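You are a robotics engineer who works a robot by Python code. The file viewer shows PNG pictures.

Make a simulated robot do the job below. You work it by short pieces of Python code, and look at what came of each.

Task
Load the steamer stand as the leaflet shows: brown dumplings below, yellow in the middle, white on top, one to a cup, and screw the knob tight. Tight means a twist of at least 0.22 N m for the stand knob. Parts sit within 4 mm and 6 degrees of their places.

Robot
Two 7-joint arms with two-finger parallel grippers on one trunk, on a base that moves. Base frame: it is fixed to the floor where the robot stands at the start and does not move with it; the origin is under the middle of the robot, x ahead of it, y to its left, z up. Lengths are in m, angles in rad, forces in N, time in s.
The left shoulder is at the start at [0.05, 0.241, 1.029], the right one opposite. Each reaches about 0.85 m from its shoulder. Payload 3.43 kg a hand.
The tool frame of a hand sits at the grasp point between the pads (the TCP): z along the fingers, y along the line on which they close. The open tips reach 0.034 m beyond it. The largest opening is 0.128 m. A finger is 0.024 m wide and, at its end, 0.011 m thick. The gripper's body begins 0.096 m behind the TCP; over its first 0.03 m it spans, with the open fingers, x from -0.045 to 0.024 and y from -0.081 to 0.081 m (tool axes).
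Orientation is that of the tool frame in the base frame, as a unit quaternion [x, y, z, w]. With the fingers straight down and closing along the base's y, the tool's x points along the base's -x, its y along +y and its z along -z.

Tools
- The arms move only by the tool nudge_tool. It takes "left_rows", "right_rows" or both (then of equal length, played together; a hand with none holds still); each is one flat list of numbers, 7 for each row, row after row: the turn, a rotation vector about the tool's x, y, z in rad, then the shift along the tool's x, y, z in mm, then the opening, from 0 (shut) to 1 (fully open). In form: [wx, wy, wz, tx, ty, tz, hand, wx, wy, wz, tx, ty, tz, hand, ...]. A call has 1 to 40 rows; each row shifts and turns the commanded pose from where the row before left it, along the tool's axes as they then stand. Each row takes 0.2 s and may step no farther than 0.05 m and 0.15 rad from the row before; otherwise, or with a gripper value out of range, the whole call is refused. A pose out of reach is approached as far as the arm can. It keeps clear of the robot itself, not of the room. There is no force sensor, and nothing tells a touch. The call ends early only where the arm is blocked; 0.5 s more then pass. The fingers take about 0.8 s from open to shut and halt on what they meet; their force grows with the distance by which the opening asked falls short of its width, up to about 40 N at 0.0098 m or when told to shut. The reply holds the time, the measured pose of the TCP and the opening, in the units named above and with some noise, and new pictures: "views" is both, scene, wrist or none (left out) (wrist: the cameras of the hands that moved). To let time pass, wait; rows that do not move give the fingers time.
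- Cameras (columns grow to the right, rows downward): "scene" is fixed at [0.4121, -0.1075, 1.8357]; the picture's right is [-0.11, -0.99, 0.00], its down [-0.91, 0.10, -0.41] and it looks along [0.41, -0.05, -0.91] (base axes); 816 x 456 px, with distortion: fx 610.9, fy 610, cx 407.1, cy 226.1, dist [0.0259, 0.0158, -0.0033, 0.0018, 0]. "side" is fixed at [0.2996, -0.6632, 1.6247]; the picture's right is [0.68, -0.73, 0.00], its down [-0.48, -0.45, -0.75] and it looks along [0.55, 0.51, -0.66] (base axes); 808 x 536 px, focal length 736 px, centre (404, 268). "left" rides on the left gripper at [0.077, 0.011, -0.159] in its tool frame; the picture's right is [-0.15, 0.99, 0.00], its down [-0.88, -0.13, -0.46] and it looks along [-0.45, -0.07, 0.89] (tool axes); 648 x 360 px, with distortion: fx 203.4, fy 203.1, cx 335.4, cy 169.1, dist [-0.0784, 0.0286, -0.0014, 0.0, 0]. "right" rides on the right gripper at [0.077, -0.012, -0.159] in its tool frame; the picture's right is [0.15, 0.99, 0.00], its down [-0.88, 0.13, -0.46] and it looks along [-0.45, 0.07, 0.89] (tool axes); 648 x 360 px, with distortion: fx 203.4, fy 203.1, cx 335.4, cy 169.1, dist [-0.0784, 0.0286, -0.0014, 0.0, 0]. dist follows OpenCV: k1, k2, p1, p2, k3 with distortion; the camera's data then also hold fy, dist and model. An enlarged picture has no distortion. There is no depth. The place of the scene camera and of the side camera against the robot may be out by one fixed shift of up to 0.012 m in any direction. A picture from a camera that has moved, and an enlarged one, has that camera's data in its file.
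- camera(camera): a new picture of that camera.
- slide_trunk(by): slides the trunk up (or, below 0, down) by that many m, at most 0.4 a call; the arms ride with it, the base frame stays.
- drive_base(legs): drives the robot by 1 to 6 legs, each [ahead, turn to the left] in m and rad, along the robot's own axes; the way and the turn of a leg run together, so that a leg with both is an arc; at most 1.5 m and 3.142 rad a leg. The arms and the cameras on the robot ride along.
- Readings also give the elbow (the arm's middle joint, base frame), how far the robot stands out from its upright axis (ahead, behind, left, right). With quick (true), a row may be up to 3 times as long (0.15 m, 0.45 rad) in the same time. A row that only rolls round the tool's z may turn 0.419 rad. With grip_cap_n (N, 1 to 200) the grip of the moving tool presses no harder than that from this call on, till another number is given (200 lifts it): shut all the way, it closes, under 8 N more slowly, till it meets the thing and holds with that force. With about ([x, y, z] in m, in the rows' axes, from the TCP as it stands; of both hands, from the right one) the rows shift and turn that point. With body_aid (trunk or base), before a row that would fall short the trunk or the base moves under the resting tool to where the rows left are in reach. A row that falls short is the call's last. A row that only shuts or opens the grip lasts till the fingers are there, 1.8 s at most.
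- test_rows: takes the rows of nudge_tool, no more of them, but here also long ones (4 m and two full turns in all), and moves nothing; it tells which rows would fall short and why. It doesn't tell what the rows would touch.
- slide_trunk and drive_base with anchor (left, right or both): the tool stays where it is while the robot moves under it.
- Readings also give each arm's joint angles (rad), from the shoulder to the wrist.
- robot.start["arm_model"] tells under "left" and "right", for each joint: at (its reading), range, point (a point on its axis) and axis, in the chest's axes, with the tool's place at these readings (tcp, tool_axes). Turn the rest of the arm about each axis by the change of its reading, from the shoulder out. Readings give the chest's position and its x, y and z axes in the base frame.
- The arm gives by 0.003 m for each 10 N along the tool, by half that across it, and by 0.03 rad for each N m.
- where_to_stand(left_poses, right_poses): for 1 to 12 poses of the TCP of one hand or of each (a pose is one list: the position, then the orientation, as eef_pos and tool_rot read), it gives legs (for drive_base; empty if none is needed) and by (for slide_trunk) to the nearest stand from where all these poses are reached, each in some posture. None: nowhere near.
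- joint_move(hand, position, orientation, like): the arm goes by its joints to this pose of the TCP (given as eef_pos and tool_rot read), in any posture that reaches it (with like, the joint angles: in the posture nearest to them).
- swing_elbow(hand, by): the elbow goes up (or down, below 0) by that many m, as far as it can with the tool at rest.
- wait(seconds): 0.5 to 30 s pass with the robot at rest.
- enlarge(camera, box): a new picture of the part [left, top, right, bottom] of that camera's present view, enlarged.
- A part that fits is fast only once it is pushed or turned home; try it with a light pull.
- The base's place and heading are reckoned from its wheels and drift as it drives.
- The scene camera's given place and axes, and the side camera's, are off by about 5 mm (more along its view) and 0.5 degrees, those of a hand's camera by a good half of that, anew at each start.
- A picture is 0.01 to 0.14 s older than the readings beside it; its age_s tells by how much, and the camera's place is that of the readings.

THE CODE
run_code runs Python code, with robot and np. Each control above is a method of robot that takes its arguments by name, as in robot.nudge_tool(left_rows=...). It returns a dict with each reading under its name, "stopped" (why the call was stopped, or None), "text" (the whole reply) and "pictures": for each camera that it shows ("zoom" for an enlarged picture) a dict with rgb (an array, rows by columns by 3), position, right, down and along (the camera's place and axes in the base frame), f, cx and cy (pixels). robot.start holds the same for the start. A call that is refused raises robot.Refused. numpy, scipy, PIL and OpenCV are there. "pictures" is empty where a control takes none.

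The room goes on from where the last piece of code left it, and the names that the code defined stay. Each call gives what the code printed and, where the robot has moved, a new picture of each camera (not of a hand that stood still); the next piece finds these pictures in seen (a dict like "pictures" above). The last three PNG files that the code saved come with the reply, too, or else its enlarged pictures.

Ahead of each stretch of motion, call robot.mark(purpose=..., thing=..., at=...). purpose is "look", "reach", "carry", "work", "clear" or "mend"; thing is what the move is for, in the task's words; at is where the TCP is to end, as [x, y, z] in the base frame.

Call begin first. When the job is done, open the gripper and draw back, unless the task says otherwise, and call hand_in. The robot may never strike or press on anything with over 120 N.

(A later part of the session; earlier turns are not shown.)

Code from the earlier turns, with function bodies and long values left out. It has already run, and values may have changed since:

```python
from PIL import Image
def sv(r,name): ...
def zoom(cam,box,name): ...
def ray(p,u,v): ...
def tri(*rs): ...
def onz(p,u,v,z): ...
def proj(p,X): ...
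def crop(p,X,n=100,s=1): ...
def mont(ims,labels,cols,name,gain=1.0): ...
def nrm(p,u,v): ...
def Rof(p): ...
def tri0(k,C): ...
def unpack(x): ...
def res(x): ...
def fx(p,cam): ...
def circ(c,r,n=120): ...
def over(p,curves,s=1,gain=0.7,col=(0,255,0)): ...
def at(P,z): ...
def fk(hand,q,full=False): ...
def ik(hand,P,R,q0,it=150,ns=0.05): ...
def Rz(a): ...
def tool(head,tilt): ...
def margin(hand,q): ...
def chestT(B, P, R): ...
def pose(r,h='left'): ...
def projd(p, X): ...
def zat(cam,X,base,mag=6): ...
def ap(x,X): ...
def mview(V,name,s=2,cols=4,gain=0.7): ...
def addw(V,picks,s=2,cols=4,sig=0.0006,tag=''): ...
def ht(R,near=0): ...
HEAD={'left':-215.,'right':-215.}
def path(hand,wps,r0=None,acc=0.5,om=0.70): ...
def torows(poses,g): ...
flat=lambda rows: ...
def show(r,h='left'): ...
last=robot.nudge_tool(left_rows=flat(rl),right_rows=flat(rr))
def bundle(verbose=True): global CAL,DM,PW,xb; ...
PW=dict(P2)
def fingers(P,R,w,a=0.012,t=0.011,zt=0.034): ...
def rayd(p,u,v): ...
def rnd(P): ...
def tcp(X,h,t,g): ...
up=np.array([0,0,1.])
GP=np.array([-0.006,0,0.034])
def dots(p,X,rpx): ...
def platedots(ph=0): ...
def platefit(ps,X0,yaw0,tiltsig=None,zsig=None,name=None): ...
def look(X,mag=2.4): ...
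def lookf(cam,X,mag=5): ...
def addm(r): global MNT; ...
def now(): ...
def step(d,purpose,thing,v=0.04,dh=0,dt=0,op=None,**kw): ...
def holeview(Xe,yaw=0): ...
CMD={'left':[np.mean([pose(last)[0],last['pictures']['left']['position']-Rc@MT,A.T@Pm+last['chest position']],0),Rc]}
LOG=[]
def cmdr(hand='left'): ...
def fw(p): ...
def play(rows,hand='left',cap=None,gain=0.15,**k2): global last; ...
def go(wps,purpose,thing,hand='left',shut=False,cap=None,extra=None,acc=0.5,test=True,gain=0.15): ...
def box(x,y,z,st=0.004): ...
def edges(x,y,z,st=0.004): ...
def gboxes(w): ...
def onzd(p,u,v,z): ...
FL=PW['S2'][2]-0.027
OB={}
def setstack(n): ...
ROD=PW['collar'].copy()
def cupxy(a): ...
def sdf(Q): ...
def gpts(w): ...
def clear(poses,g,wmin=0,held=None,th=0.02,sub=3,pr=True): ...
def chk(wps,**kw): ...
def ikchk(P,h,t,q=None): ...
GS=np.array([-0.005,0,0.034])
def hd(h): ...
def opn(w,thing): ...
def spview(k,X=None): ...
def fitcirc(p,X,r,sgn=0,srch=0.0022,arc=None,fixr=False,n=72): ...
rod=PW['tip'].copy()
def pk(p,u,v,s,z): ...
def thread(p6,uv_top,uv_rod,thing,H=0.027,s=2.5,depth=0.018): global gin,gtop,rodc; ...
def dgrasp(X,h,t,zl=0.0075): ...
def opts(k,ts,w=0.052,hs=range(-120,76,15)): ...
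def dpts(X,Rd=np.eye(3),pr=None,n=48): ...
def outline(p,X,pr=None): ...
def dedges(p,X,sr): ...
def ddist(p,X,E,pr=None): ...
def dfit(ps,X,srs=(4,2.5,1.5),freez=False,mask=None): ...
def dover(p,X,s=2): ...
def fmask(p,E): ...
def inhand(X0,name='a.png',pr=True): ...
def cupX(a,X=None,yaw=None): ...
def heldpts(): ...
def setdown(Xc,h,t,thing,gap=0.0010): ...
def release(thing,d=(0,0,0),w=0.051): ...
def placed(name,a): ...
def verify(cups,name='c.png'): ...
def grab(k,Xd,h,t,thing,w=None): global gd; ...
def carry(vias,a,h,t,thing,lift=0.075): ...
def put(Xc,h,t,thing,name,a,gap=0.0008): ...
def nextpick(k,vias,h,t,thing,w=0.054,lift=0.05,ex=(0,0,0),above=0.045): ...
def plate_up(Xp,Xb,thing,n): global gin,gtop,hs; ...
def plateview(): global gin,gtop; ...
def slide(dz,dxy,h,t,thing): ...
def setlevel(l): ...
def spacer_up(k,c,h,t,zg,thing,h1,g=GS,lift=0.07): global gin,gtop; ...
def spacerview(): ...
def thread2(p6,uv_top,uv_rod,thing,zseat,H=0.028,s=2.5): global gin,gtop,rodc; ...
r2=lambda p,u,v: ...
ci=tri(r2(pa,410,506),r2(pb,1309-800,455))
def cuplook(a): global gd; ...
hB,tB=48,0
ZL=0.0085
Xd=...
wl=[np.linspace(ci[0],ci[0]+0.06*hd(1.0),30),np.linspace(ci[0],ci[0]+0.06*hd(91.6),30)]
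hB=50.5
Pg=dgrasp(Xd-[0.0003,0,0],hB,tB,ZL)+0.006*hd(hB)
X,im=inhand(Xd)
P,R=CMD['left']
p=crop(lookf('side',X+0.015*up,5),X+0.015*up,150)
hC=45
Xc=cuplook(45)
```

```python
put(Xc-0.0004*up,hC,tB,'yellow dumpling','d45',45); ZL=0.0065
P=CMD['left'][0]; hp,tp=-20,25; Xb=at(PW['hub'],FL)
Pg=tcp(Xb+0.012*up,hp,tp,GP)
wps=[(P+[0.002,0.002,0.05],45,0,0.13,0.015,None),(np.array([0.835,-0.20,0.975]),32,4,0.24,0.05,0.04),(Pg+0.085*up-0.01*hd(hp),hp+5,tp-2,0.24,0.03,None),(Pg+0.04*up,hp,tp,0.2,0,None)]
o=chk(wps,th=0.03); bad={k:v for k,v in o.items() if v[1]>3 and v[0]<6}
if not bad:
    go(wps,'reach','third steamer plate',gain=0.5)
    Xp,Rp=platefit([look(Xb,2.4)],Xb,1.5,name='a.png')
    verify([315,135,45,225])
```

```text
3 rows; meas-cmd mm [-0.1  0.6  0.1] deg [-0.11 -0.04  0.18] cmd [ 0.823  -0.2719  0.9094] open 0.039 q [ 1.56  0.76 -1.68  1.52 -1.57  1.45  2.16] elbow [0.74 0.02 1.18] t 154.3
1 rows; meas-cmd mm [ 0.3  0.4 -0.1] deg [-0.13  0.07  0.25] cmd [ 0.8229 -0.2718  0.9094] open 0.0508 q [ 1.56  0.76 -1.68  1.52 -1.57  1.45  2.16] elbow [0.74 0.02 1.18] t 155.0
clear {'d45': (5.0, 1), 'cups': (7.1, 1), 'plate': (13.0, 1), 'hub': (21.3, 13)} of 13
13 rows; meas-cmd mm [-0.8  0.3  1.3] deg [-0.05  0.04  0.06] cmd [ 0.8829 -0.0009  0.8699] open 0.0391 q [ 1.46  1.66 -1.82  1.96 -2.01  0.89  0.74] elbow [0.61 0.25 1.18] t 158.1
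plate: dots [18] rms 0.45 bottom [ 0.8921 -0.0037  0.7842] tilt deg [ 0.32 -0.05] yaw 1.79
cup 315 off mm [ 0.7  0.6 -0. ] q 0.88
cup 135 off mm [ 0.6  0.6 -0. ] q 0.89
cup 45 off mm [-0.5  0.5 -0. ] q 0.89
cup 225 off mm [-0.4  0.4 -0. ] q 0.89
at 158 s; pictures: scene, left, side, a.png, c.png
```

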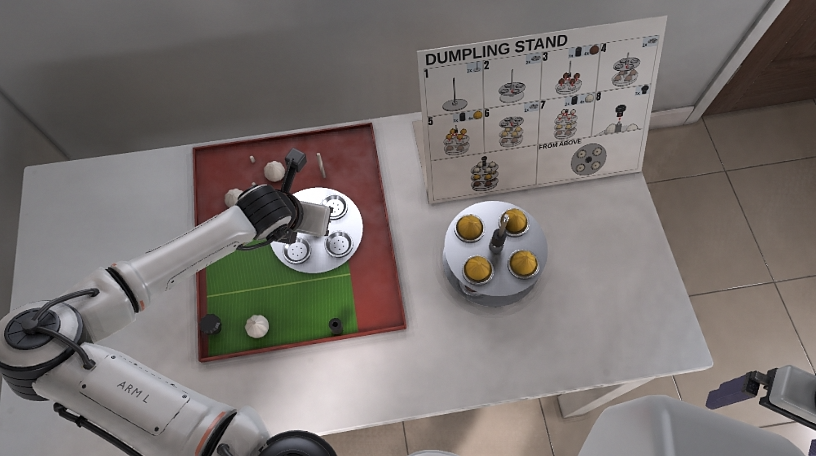

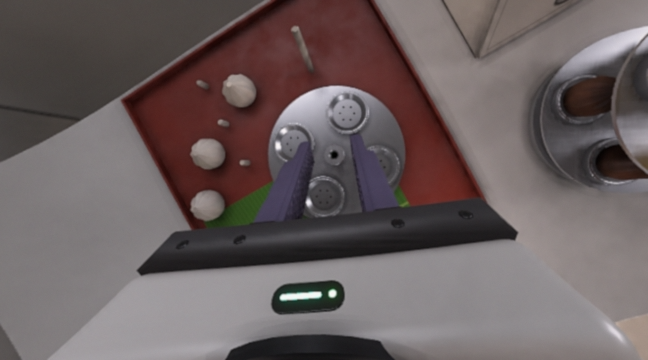

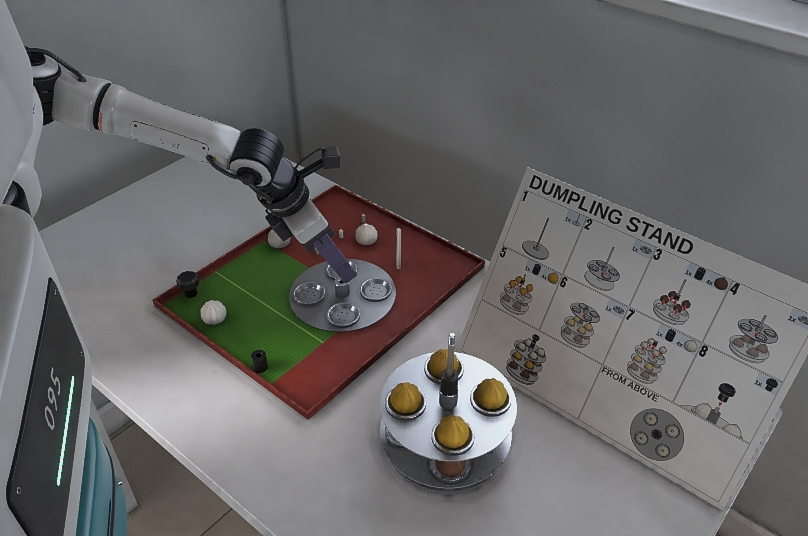

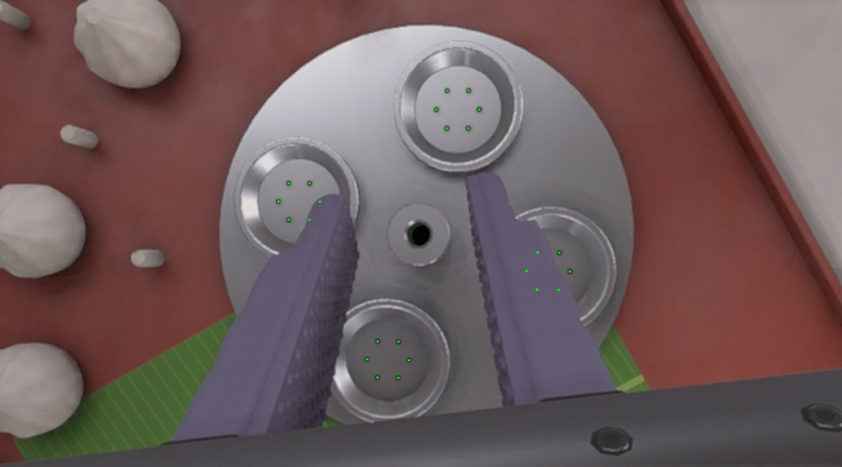

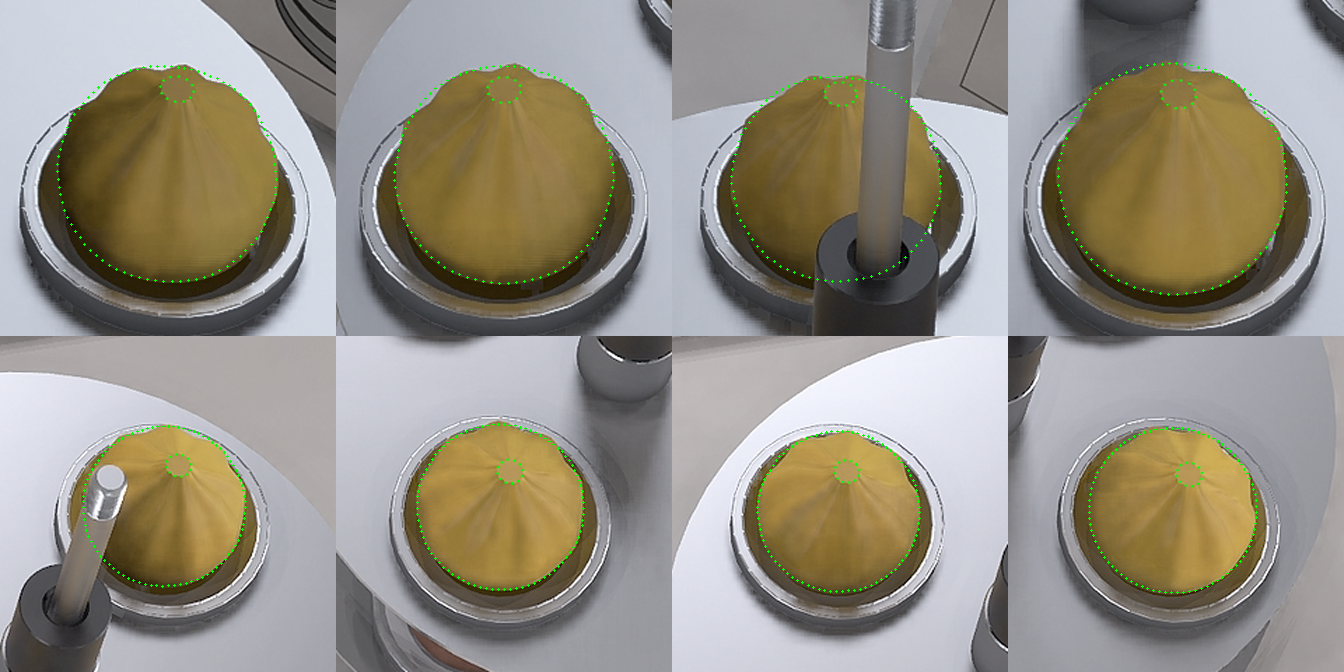

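```python
thing='third steamer plate'
Pg=tcp(at(Xp,FL+0.0118),hp,tp,GP)
go([(Pg+0.022*up,hp,tp,0.1,0.005,None),(Pg,hp,tp,0.05,0,None)],'reach',thing,shut=True,cap=30,gain=0.1)
assert 0.02<last['left_opening']<0.025
X,Rp=platefit([look(Xb,2.4)],Xp,1.5); P,R=CMD['left']; gin=R.T@(X-0.001*up-P); gtop=R.T@(X+0.029*up-P); print(gin)
hs=hp-np.degrees(np.arctan2(Rp[1,0],Rp[0,0]))+0.1; setstack(0)
Pa=tcp(rod+[0.002,0,0.007],hs,tp,gin)
wps=[(P+0.12*up,hp,tp,0.15,0.05,None),(np.r_[P[:2]+0.35*(Pa[:2]-P[:2]),Pa[2]+0.02],hp,tp,0.2,0.07,None),(Pa+0.02*up,hs,tp,0.2,0.018,None),(Pa,hs,tp,0.05,0,None)]
held=(np.vstack([circ(X,r,60) for r in (0.087,0.07,0.05,0.03)])-P)@R
o=chk(wps,wmin=0.022,held=held,th=0.03); bad={k:v for k,v in o.items() if v[1]>2 and v[0]<6}
if bad: raise Exception(bad)
go(wps,'carry',thing,acc=0.35,gain=0.4); p6,Rp,X2=plateview()
```

```text
5 rows; meas-cmd mm [ 0.2 -0.2 -0. ] deg [-0.01  0.15 -0.06] cmd [ 0.8837 -0.0006  0.8297] open 0.022 q [ 1.39  1.6  -1.88  1.9  -2.09  0.77  0.81] elbow [0.62 0.24 1.18] t 160.4
plate: dots [21] rms 0.44 bottom [ 0.8916 -0.0032  0.7857] tilt deg [ 0.23 -0.14] yaw 1.82
[-0.0115 -0.0003  0.0443]
clear {'floor': (5.1, 1), 'rod': (17.5, 15), 'lpeg': (23.7, 3), 'peg2': (26.8, 1)} of 15
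16 rows; meas-cmd mm [ 0.9  0.8 -0.2] deg [ 0.06  0.17 -0.24] cmd [ 0.7726 -0.3131  1.0442] open 0.022 q [ 1.78  0.76 -1.6   1.97 -1.82  1.57  1.44] elbow [0.74 0.02 1.24] t 164.0
plate: dots [21] rms 0.29 bottom [ 0.7806 -0.3155  1.0001] tilt deg [0.38 0.32] yaw -0.08
plate: dots [18, 10] rms 0.66 bottom [ 0.7787 -0.3153  0.9989] tilt deg [0.16 0.12] yaw -0.15
fixed cams: off rod mm [0.2119 0.5714 6.7525]
at 164 s; pictures: scene, left, side, a.png
```

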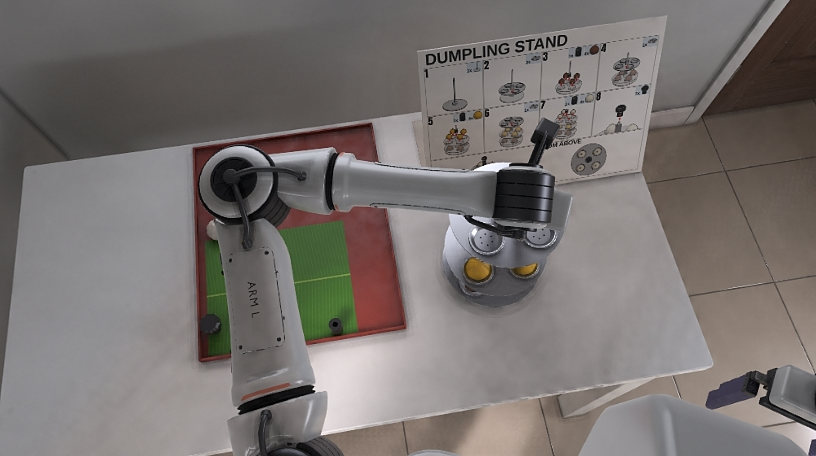

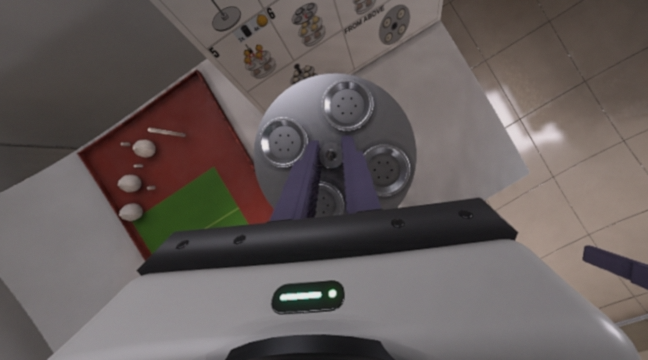

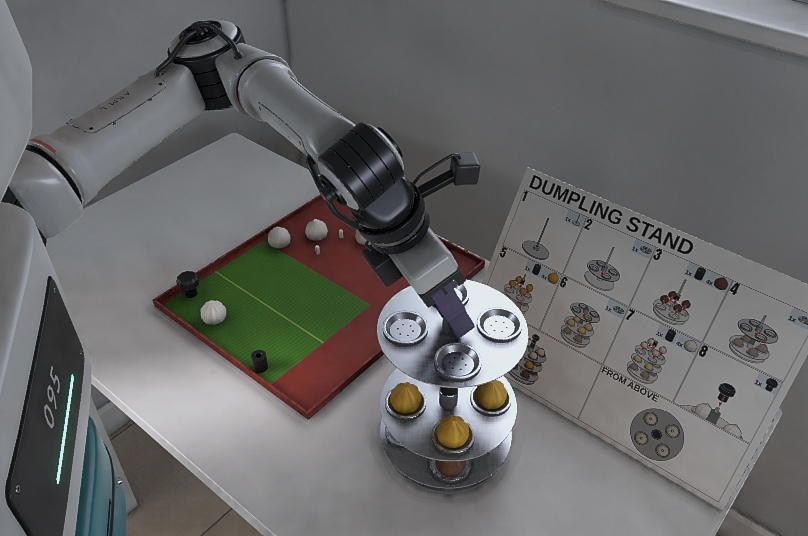

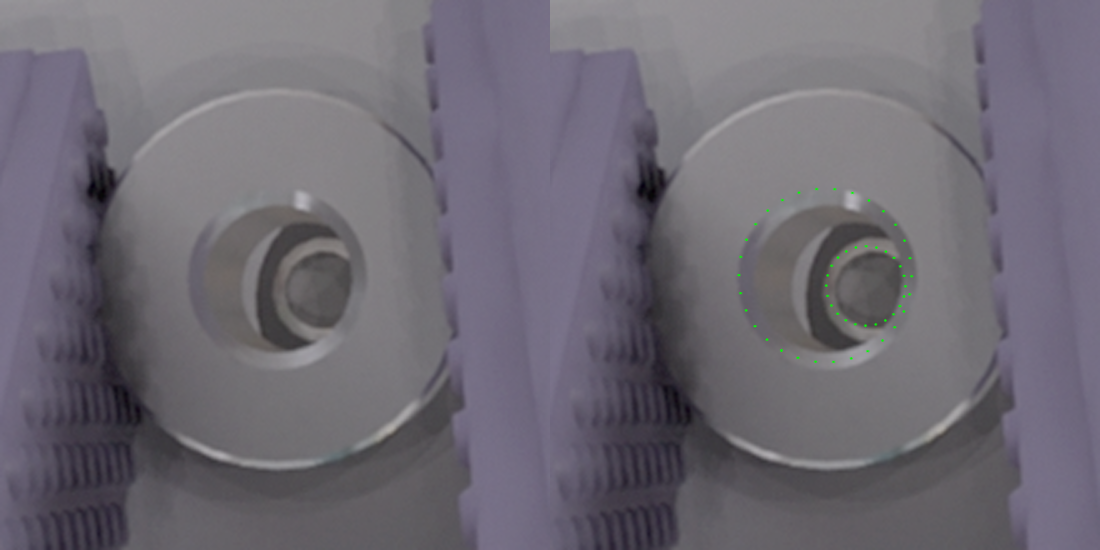

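```python
TILT=tp
thread2(p6,(279,279),(325,290),'third steamer plate',0.9203,H=0.030)
Xe=at(ROD,0.920); X2,R2=platefit([lookf('side',Xe,4),lookf('scene',Xe,4)],Xe,0); print((X2-Xe)*1000)
for t in (12,16,20):
  for h in (-10,0,10):
    P=tcp(at(PW['S3'],FL+0.008),h,t,[-0.003,0,0.034]); o=clear([(P,tool(h,t))],[0.034/0.128],sub=1,pr=False,th=0.03); o.pop('S3',0); o.pop('floor',0); print(h,t,list(o.items())[:2],ikchk(P,h,t),ikchk(P+0.09*up,h,t)[1:])
for k in ['W1','W2','W3','W4']: opts(k,(10,),hs=range(-75,61,15))
```

```text
offset mm [-0.3375 -0.3362 -6.9145] rod vs fixed [ 1.65   -0.1481  0.    ]
11 rows; meas-cmd mm [ 0.1 -1.4 -0. ] deg [ 0.17  0.26 -0.11] cmd [ 0.7726 -0.3131  0.9653] open 0.022 q [ 1.64  0.76 -1.69  2.   -1.98  1.45  1.51] elbow [0.74 0.01 1.21] t 166.7
plate: dots [18, 6] rms 0.74 bottom [ 0.7786 -0.3165  0.9208] tilt deg [0.19 0.16] yaw -0.13
[ 0.173  -0.567   0.8051]
-10 12 [('wall', (0.0, 0))] (array([ 1.06,  1.66, -1.7 ,  2.43, -2.29,  1.09,  1.42]), np.float64(0.0), np.float64(0.09)) (np.float64(0.0286), np.float64(0.01))
0 12 [('wall', (4.5, 0))] (array([ 1.06,  1.63, -1.69,  2.43, -2.29,  1.15,  1.62]), np.float64(0.0), np.float64(0.09)) (np.float64(0.0288), np.float64(0.01))
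10 12 [('wall', (1.2, 0))] (array([ 1.06,  1.59, -1.68,  2.42, -2.28,  1.21,  1.81]), np.float64(0.0), np.float64(0.09)) (np.float64(0.0246), np.float64(0.01))
-10 16 [('wall', (0.0, 0))] (array([ 1.02,  1.67, -1.73,  2.47, -2.44,  1.08,  1.51]), np.float64(0.0), np.float64(0.04)) (np.float64(0.0689), np.float64(0.01))
0 16 [('wall', (3.9, 0))] (array([ 1.02,  1.62, -1.71,  2.47, -2.44,  1.16,  1.71]), np.float64(0.0), np.float64(0.04)) (np.float64(0.0682), np.float64(0.01))
10 16 [('wall', (1.1, 0))] (array([ 1.03,  1.57, -1.7 ,  2.47, -2.41,  1.25,  1.9 ]), np.float64(0.0), np.float64(0.05)) (np.float64(0.0607), np.float64(0.01))
-10 20 [('wall', (0.0, 0))] (array([ 0.98,  1.68, -1.76,  2.5 , -2.6 ,  1.08,  1.62]), np.float64(0.0042), np.float64(0.01)) (np.float64(0.111), np.float64(0.01))
0 20 [('wall', (3.5, 0))] (array([ 0.97,  1.61, -1.73,  2.5 , -2.59,  1.19,  1.81]), np.float64(0.0052), np.float64(0.01)) (np.float64(0.109), np.float64(0.01))
10 20 [('wall', (0.9, 0))] (array([ 0.98,  1.55, -1.71,  2.5 , -2.55,  1.3 ,  1.99]), np.float64(0.0), np.float64(0.01)) (np.float64(0.0966), np.float64(0.01))
W1 10 -75:W2 16 | -60:wall 10 | -45:wall 4 | -30:wall 0 | -15:wall 0 | 0:wall 0 | 15:wall 0 | 30:wall 1 | 45:wall 2 | 60:wall 6
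W2 10 -75:peg2 11 | -60:peg2 7 | -45:peg2 9 | -30:peg2 8 | -15:peg2 9 | 0:peg1 8 | 15:peg1 1 | 30:peg1 4 | 45:peg1 3 | 60:peg1 4
W3 10 -75:peg0 18 | -60:peg0 13 | -45:peg0 14 | -30:peg0 14 | -15:peg0 13 | 0:peg1 10 | 15:peg1 5 | 30:peg1 6 | 45:peg1 5 | 60:peg1 6
W4 10 -75:wall 0 | -60:wall 0 | -45:wall 3 | -30:K 7 | -15:K 10 | 0:K 10 | 15:K 10 | 30:wall 10 | 45:wall 4 | 60:wall 0
at 167 s; pictures: scene, left, side, 507_zoom.png, 508_zoom.png
```

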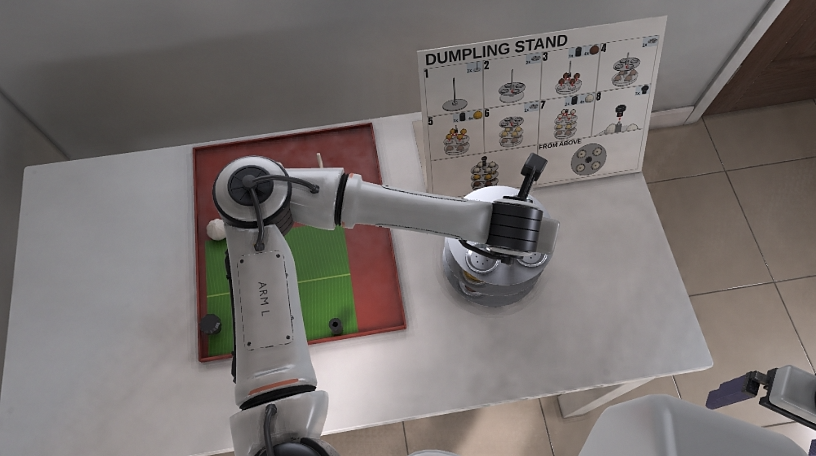

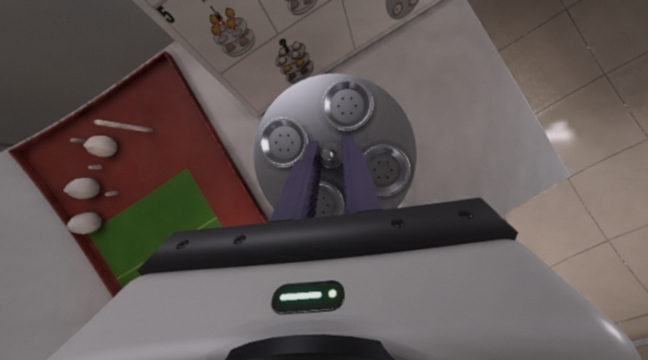

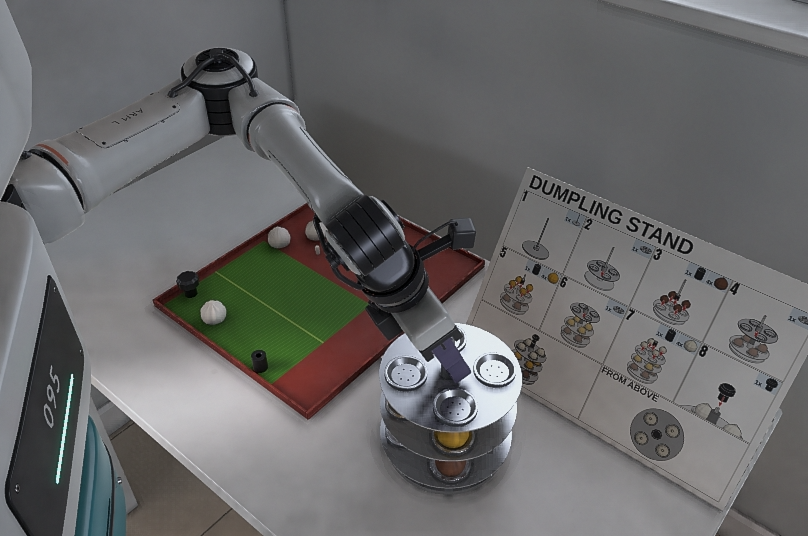

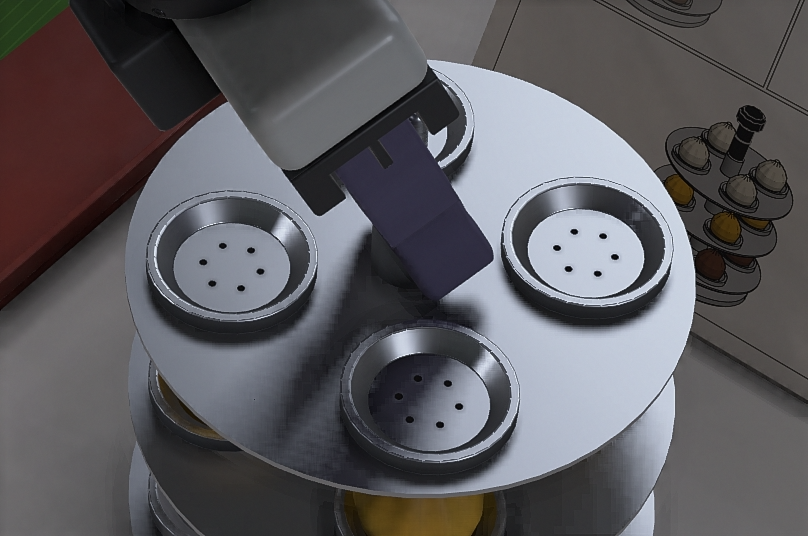

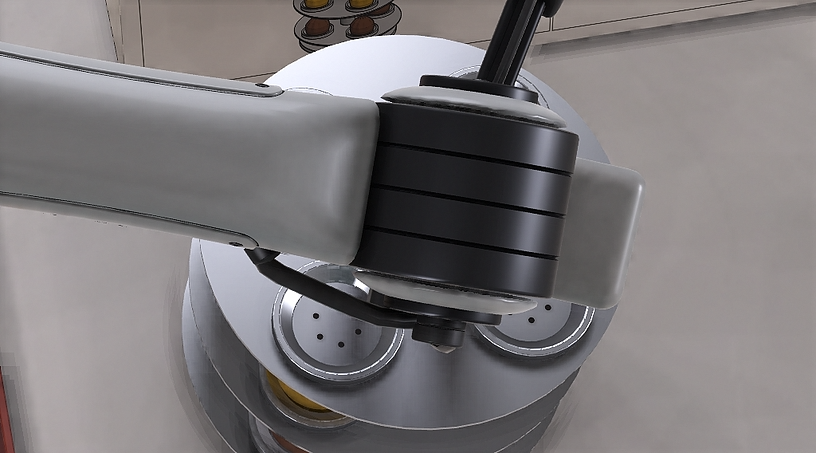

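```python
release('third steamer plate',(0,0.0003,-0.0004),w=0.036); setlevel(2); OB.pop('sp')
for a in (45,135,225,315): OB.pop('d%d'%a)
P,R=CMD['left']; h,t=ht(R,-20); hS,tS=-85,25
Pg=tcp(at(PW['S3'],FL+0.015),hS,tS,GS)
wps=[(P-0.035*hd(h)+0.045*up,h,t,0.12,0.03,None),(np.array([0.73,-0.15,1.0]),-55,25,0.24,0.08,None),(Pg+0.085*up,hS,tS,0.24,0.035,None),(Pg+0.04*up,hS,tS,0.2,0,None)]
o=chk(wps,th=0.03); bad={k:v for k,v in o.items() if v[1]>2 and v[0]<6}
if not bad:
    go(wps,'reach','third spacer',gain=0.5)
    p=spview('S3'); c,rr,q=fitcirc(p,PW['S3'],0.011); print(c,rr,q,(c-PW['S3'])*1000)
    Image.fromarray(over(p,[circ(c,rr,40)],2)).save('a.png')
    X2,R2=platefit([lookf('side',Xe,4),lookf('scene',Xe,4)],Xe,0); print((X2-Xe)*1000)
```

```text
2 rows; meas-cmd mm [-0.4  0.4  0.2] deg [ 0.05 -0.28 -0.19] cmd [ 0.7727 -0.3132  0.9649] open 0.0359 q [ 1.64  0.76 -1.7   2.   -2.    1.45  1.52] elbow [0.74 0.01 1.21] t 167.6
clear {'cups': (2.6, 1), 'shub': (5.5, 1), 'plate': (8.3, 1), 'rod': (12.3, 3), 'S3': (26.3, 12)} of 12
12 rows; meas-cmd mm [-0.2  0.6 -2.1] deg [-0.11  0.2   0.02] cmd [ 0.6963 -0.0156  0.8725] open 0.0359 q [ 1.58  2.05 -1.99  2.28 -1.55  0.92 -0.73] elbow [0.5  0.29 1.18] t 170.5
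[ 0.6978 -0.0269  0.8116] 0.011096173910542302 0.8472222222222222 [ 0.6389 -1.4876  0.    ]
plate: dots [21, 24] rms 0.53 bottom [ 0.7787 -0.3159  0.9203] tilt deg [ 0.1  -0.06] yaw -0.15
[0.2802 0.0162 0.2893]
at 170 s; pictures: scene, left, side, a.png
```

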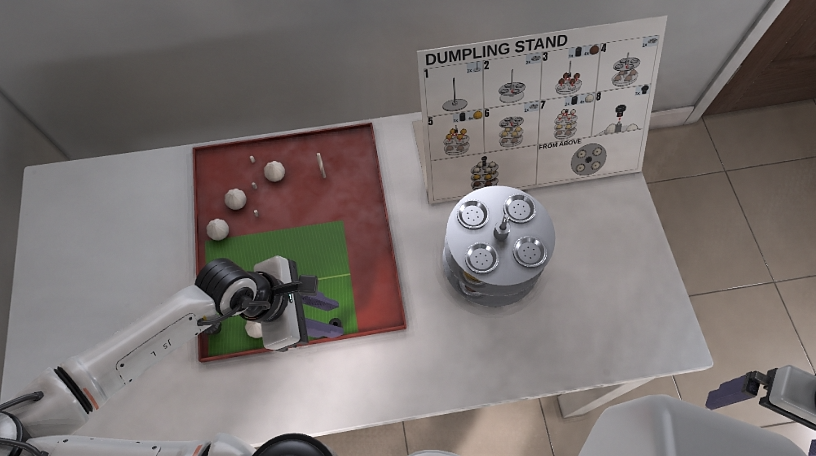

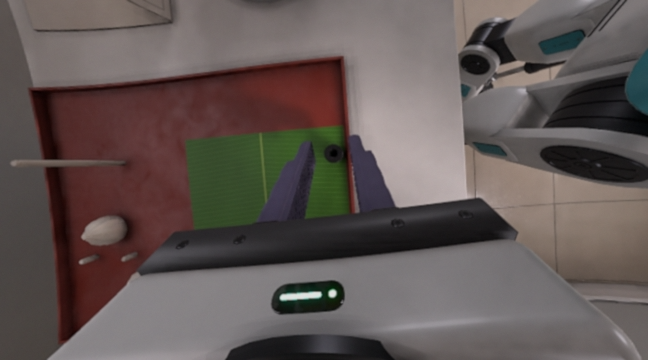

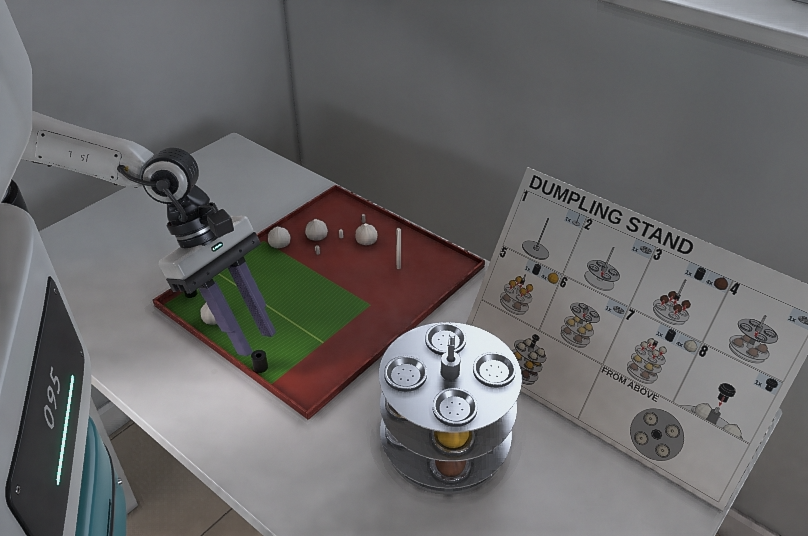

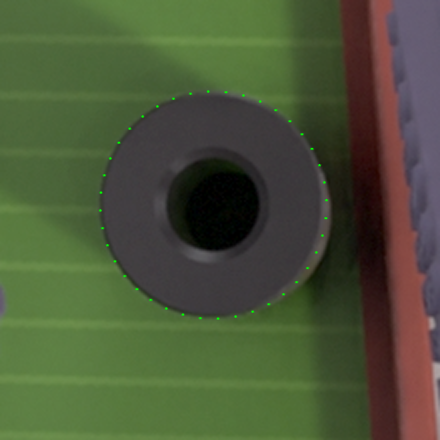

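```python
PL=X2.copy(); PYAW=-0.15
h1=-40; spacer_up('S3',c,hS,tS,0.0152,'third spacer',h1,lift=0.09); p6=spacerview()
```

```text
clear {'wall': (2.6, 4), 'S3': (6.5, 4), 'floor': (12.2, 4)} of 4
5 rows; meas-cmd mm [-1.1  0.7  0.5] deg [-0.09 -0.28  0.13] cmd [ 0.6969 -0.0171  0.8327] open 0.0208 q [ 1.57  1.98 -2.13  2.23 -1.63  0.78 -0.72] elbow [0.51 0.29 1.18] t 172.7
clear {'floor': (3.1, 1), 'wall': (4.2, 1), 'rod': (8.1, 12)} of 12
12 rows; meas-cmd mm [-1.3  0.   2.6] deg [ 0.04 -0.07  0.25] cmd [ 0.7724 -0.3095  1.0473] open 0.0205 q [ 1.77  0.87 -1.54  2.02 -1.77  1.47  1.08] elbow [0.73 0.05 1.23] t 175.5
at 176 s; pictures: scene, left, side, a.png
```

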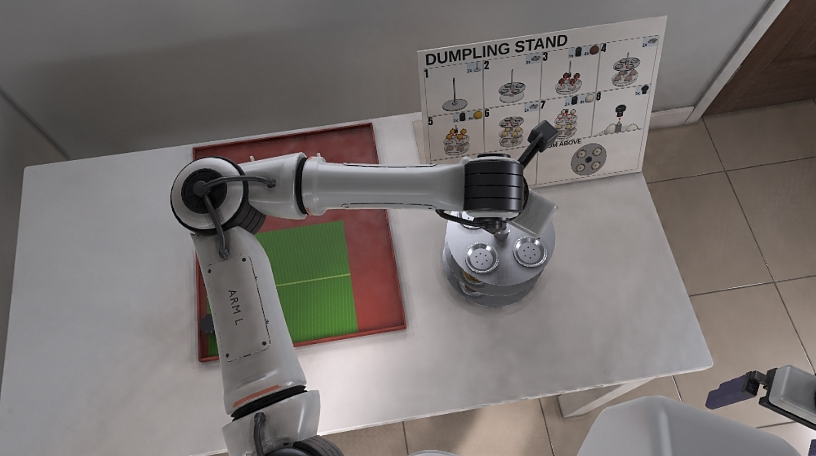

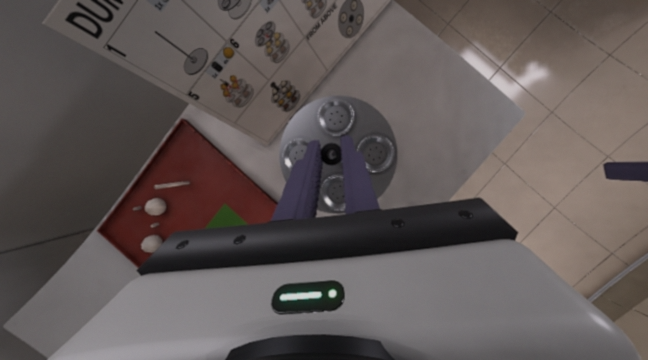

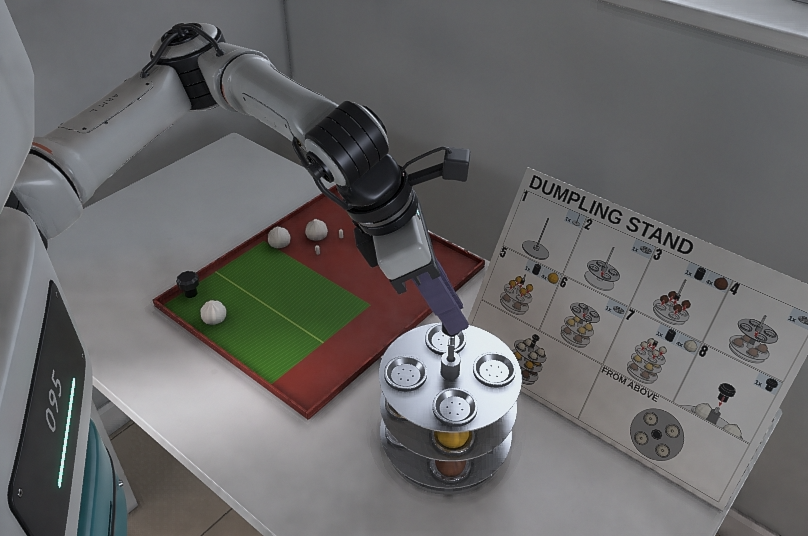

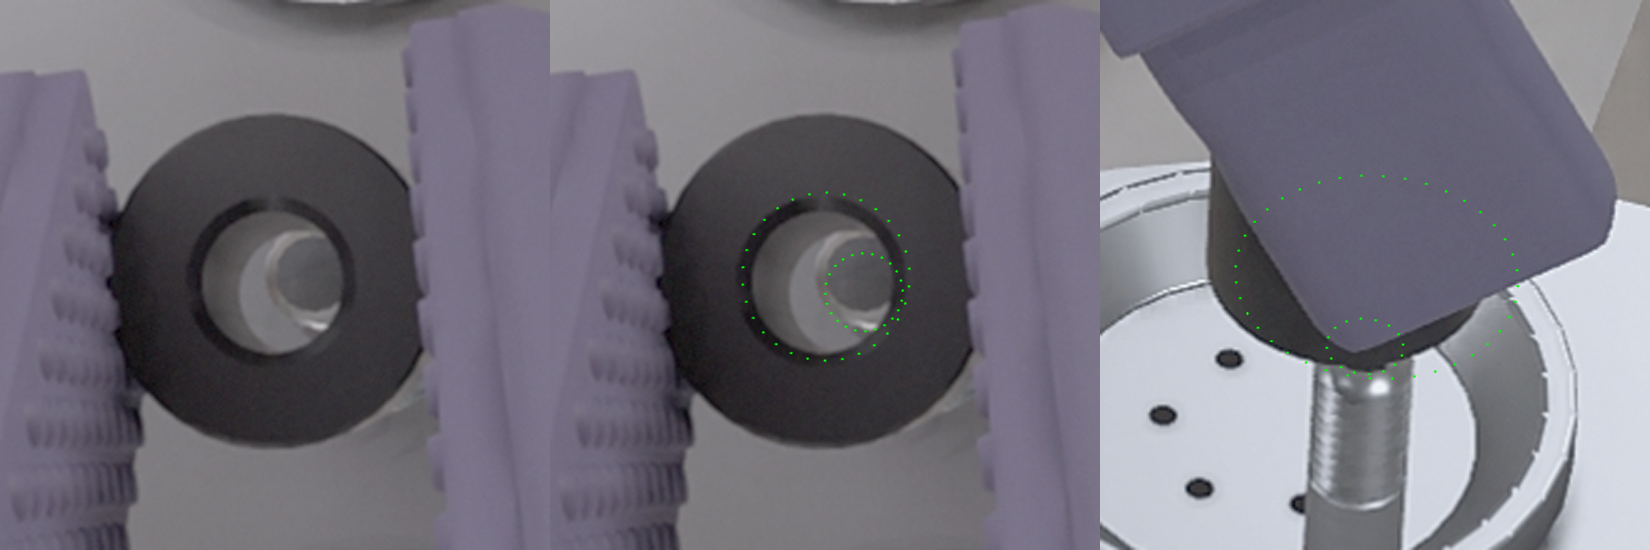

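```python
TILT=tS
thread2(p6,(272,281),(316,276),'third spacer',PL[2]+0.030+0.0002)
p6=spacerview()
if abs(LOG[-1][1][2])<0.004:
    im=np.array(Image.open('a.png')); Image.fromarray(im).save('b.png')
    release('third spacer',w=0.034); OB['sp']=[(ROD[:2],0.011,0.78,PL[2]+0.058)]
    hB,tB=-70,8; h=HEAD['left']
    Xd=nextpick('W1',[((0.79,-0.18,1.04),-48,20)],hB,tB,'white dumpling',lift=0.04,ex=-0.02*hd(h))
```

```text
offset mm [ 0.7228 -1.4086 -7.0339] rod vs fixed [ 1.7001 -0.9884  0.    ]
9 rows; meas-cmd mm [-1.1  0.1 -0.1] deg [ 0.11 -0.22  0.28] cmd [ 0.7726 -0.3109  0.9996] open 0.0204 q [ 1.68  0.87 -1.61  2.04 -1.88  1.38  1.12] elbow [0.74 0.05 1.21] t 177.6
1 rows; meas-cmd mm [-0.8 -0.   0. ] deg [-0.03 -0.16 -0.45] cmd [ 0.7723 -0.3109  0.9996] open 0.0341 q [ 1.68  0.88 -1.61  2.04 -1.88  1.38  1.11] elbow [0.74 0.05 1.21] t 178.4
clear {'sp': (5.9, 1), 'rod': (12.7, 2), 'shub': (18.4, 1), 'W1': (22.4, 15)} of 15
15 rows; meas-cmd mm [ 0.6 -1.1 -1.4] deg [-0.08  0.07 -0.09] cmd [0.9106 0.1799 0.8714] open 0.0543 q [ 1.48  1.63 -1.78  1.22 -1.33  1.22 -1.08] elbow [0.61 0.24 1.19] t 181.8
W1 fit [0.9108 0.1766 0.7846] d mm [-0.7 -0.7  0. ] q 0.98
at 182 s; pictures: scene, left, side, b.png, a.png
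```

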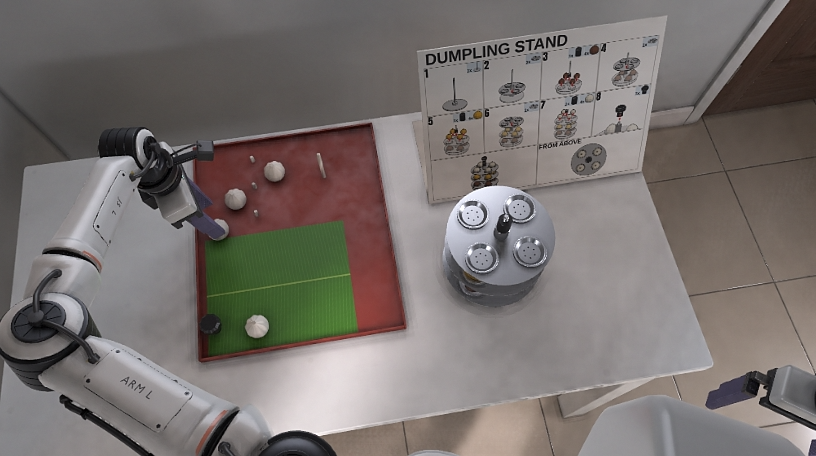

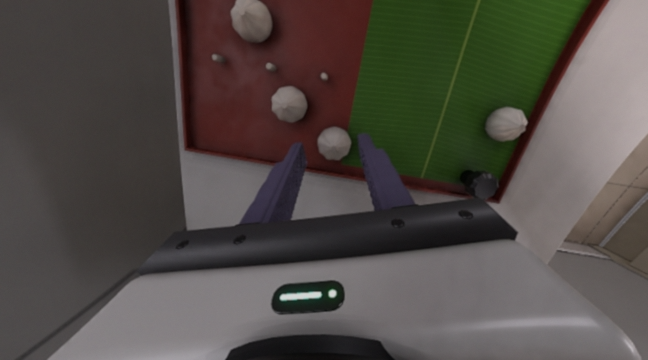

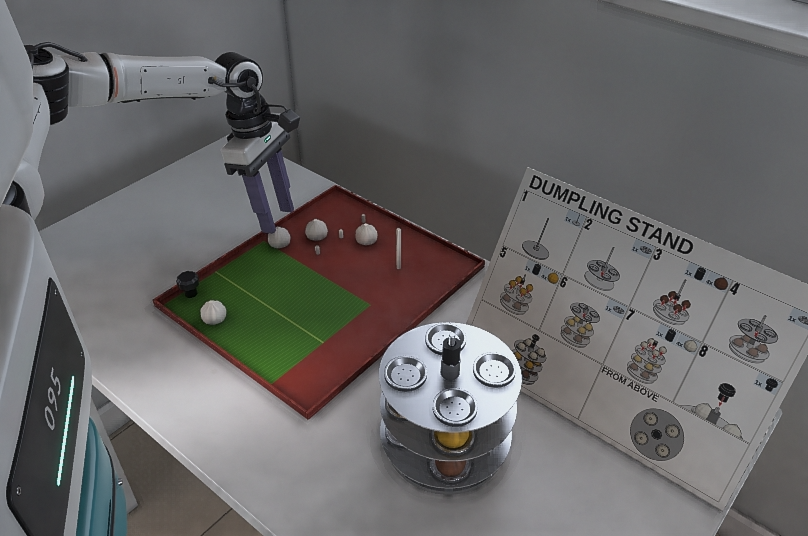

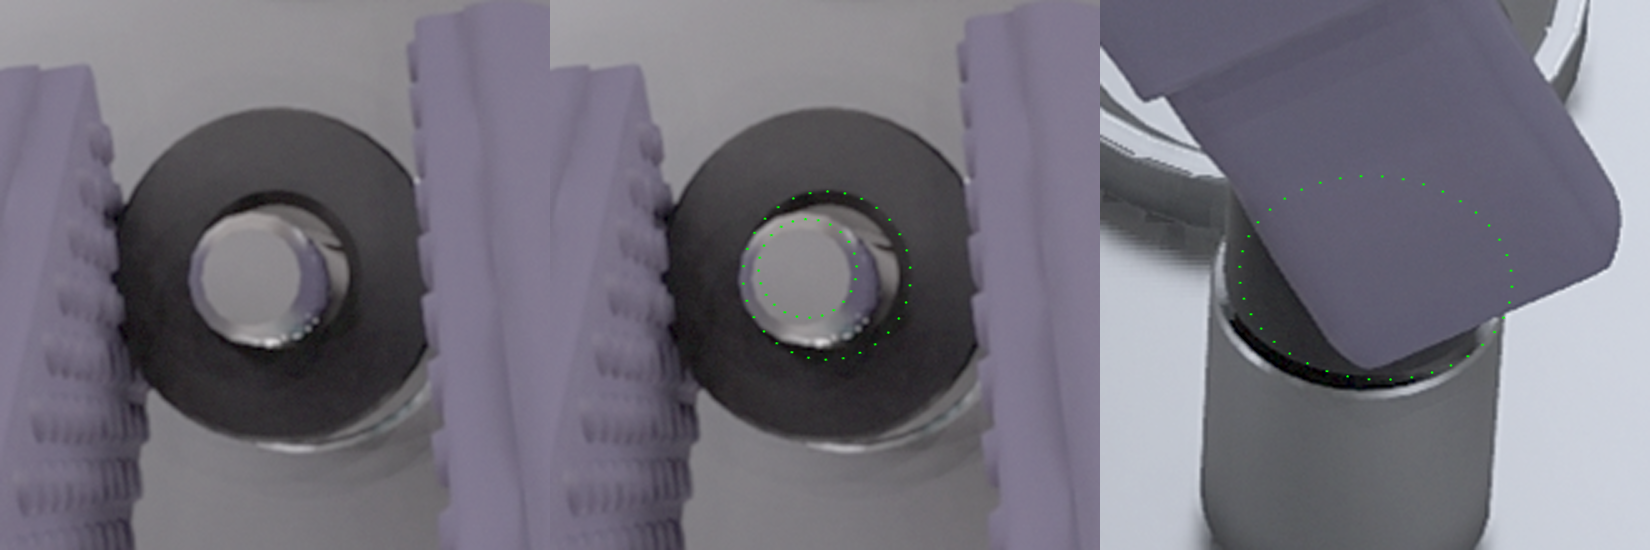

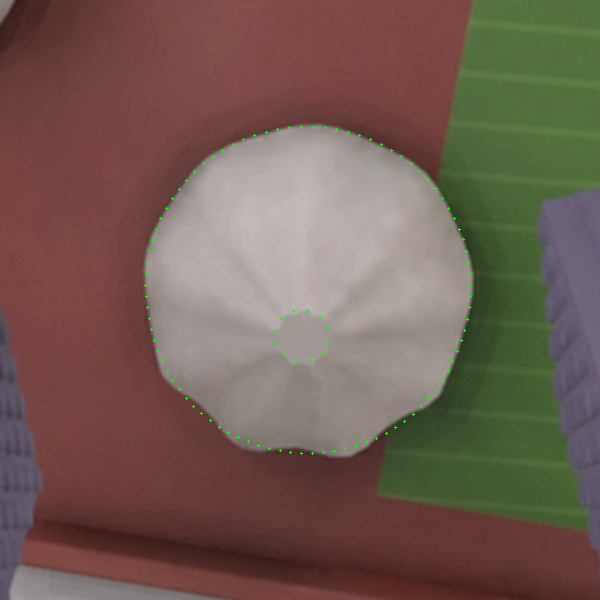

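```python
grab('W1',Xd,hB,tB,'white dumpling')
hC=-45; carry([((0.855,-0.20,1.035),-52),((0.845,-0.335,1.035),-46)],315,hC,tB,'white dumpling',lift=0.1)
Xc=cuplook(315)
```

```text
5 rows; meas-cmd mm [ 0.7  0.1 -0.9] deg [-0.09  0.08 -0.  ] cmd [0.9098 0.1792 0.8264] open 0.0391 q [ 1.38  1.58 -1.85  1.16 -1.23  1.08 -1.12] elbow [0.62 0.24 1.18] t 185.3
in hand [-0.0033 -0.0002  0.0416] d mm [0.2 0.3 0. ] q 0.92
clear {'floor': (3.8, 1), 'cups': (8.3, 19), 'plate': (14.3, 19), 'wall': (17.6, 1), 'W2': (20.2, 1), 'shub': (23.2, 19), 'sp': (24.2, 18)} of 19
19 rows; meas-cmd mm [ 0.4 -1.  -0.4] deg [-0.01  0.06 -0.06] cmd [ 0.8156 -0.3533  0.98  ] open 0.0391 q [ 1.65  0.6  -1.61  1.46 -1.59  1.48  0.69] elbow [ 0.74 -0.04  1.21] t 189.6
in hand [-0.0032 -0.      0.0416] d mm [-0.  -0.2  0. ] q 0.98
rim pts 81 cup vs fixed [ 1.8 -0.8  0. ] dumpling-cup mm [-1.7  0.1 13.8]
at 190 s; pictures: scene, left, side, c.png, a.png
```

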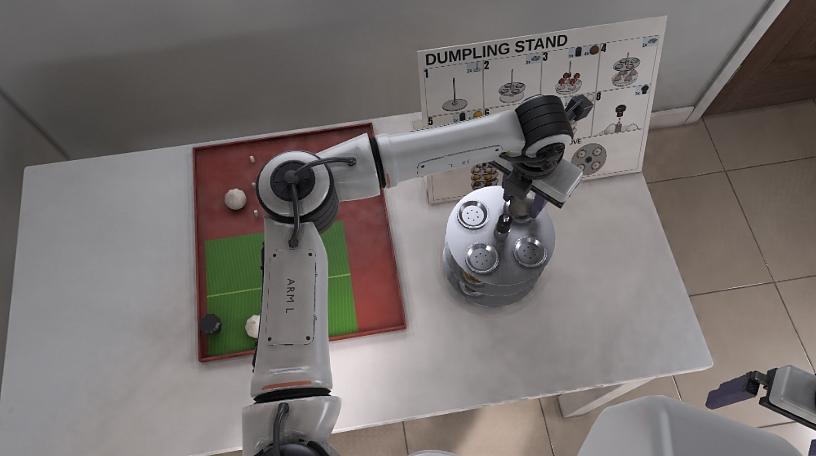

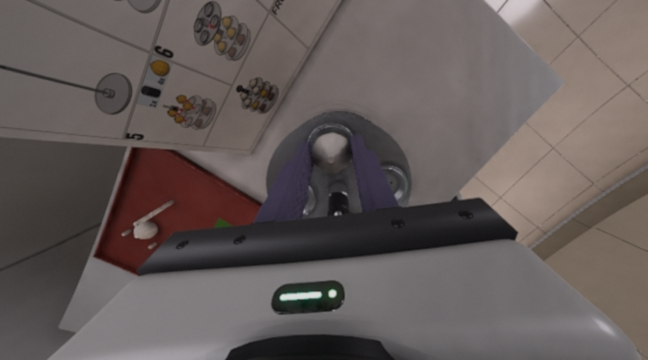

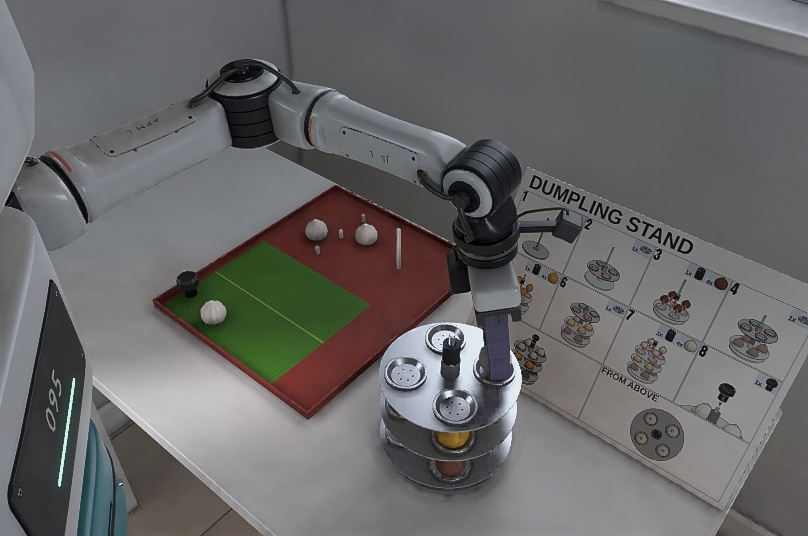

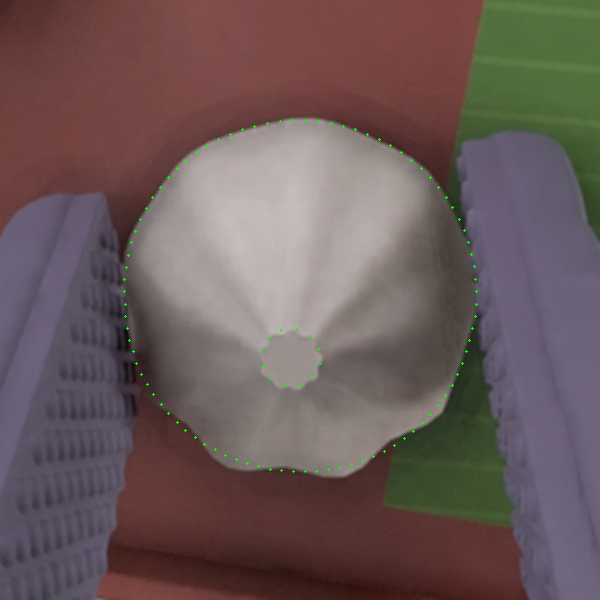

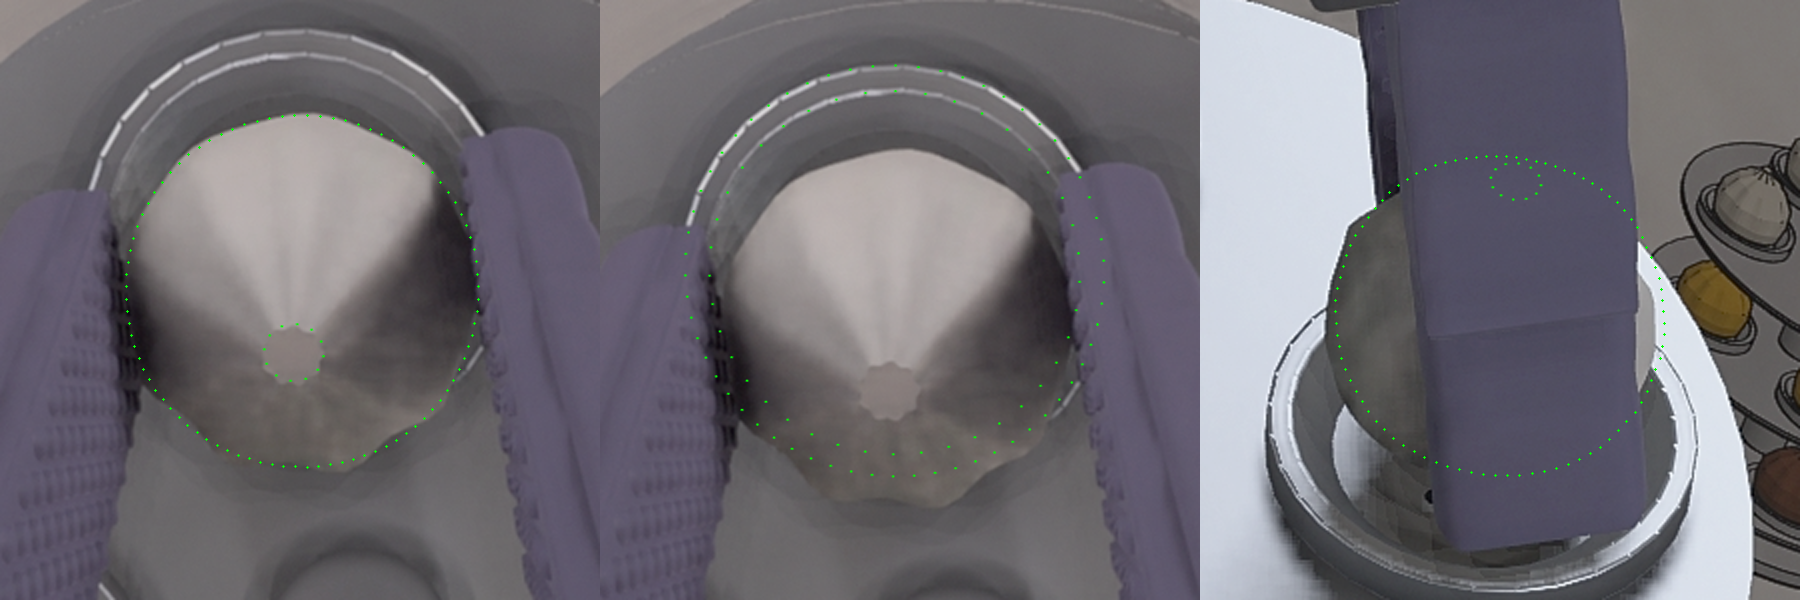

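```python
put(Xc,hC,tB,'white dumpling','d315',315)
hB,tB=-40,12
Xd=nextpick('W3',[((0.845,-0.33,1.04),-45,8),((0.87,-0.19,1.03),-44,9)],hB,tB,'white dumpling'); verify([315])
```

```text
3 rows; meas-cmd mm [-1.1 -0.4 -0.6] deg [-0.01  0.06 -0.06] cmd [ 0.8169 -0.3536  0.9673] open 0.0391 q [ 1.64  0.6  -1.64  1.46 -1.6   1.44  0.69] elbow [ 0.75 -0.03  1.21] t 190.5
1 rows; meas-cmd mm [-1.  -0.2 -0.5] deg [-0.01  0.04 -0.05] cmd [ 0.8167 -0.3537  0.9671] open 0.051 q [ 1.64  0.6  -1.64  1.46 -1.6   1.44  0.69] elbow [ 0.74 -0.03  1.21] t 191.1
clear {'d315': (4.9, 1), 'cups': (5.7, 1), 'plate': (11.6, 1), 'W3': (22.6, 15)} of 15
15 rows; meas-cmd mm [-0.9 -1.2 -0.9] deg [-0.1  -0.19 -0.  ] cmd [1.0175 0.0697 0.8718] open 0.0544 q [ 1.38  1.26 -1.62  0.93 -1.38  1.16 -0.45] elbow [0.69 0.16 1.17] t 194.5
W3 fit [1.0225 0.0661 0.7846] d mm [ 1.1 -0.3  0. ] q 0.98
cup 315 off mm [-1.  -0.9 -0. ] q 0.89
at 195 s; pictures: scene, left, side, a.png, c.png
```

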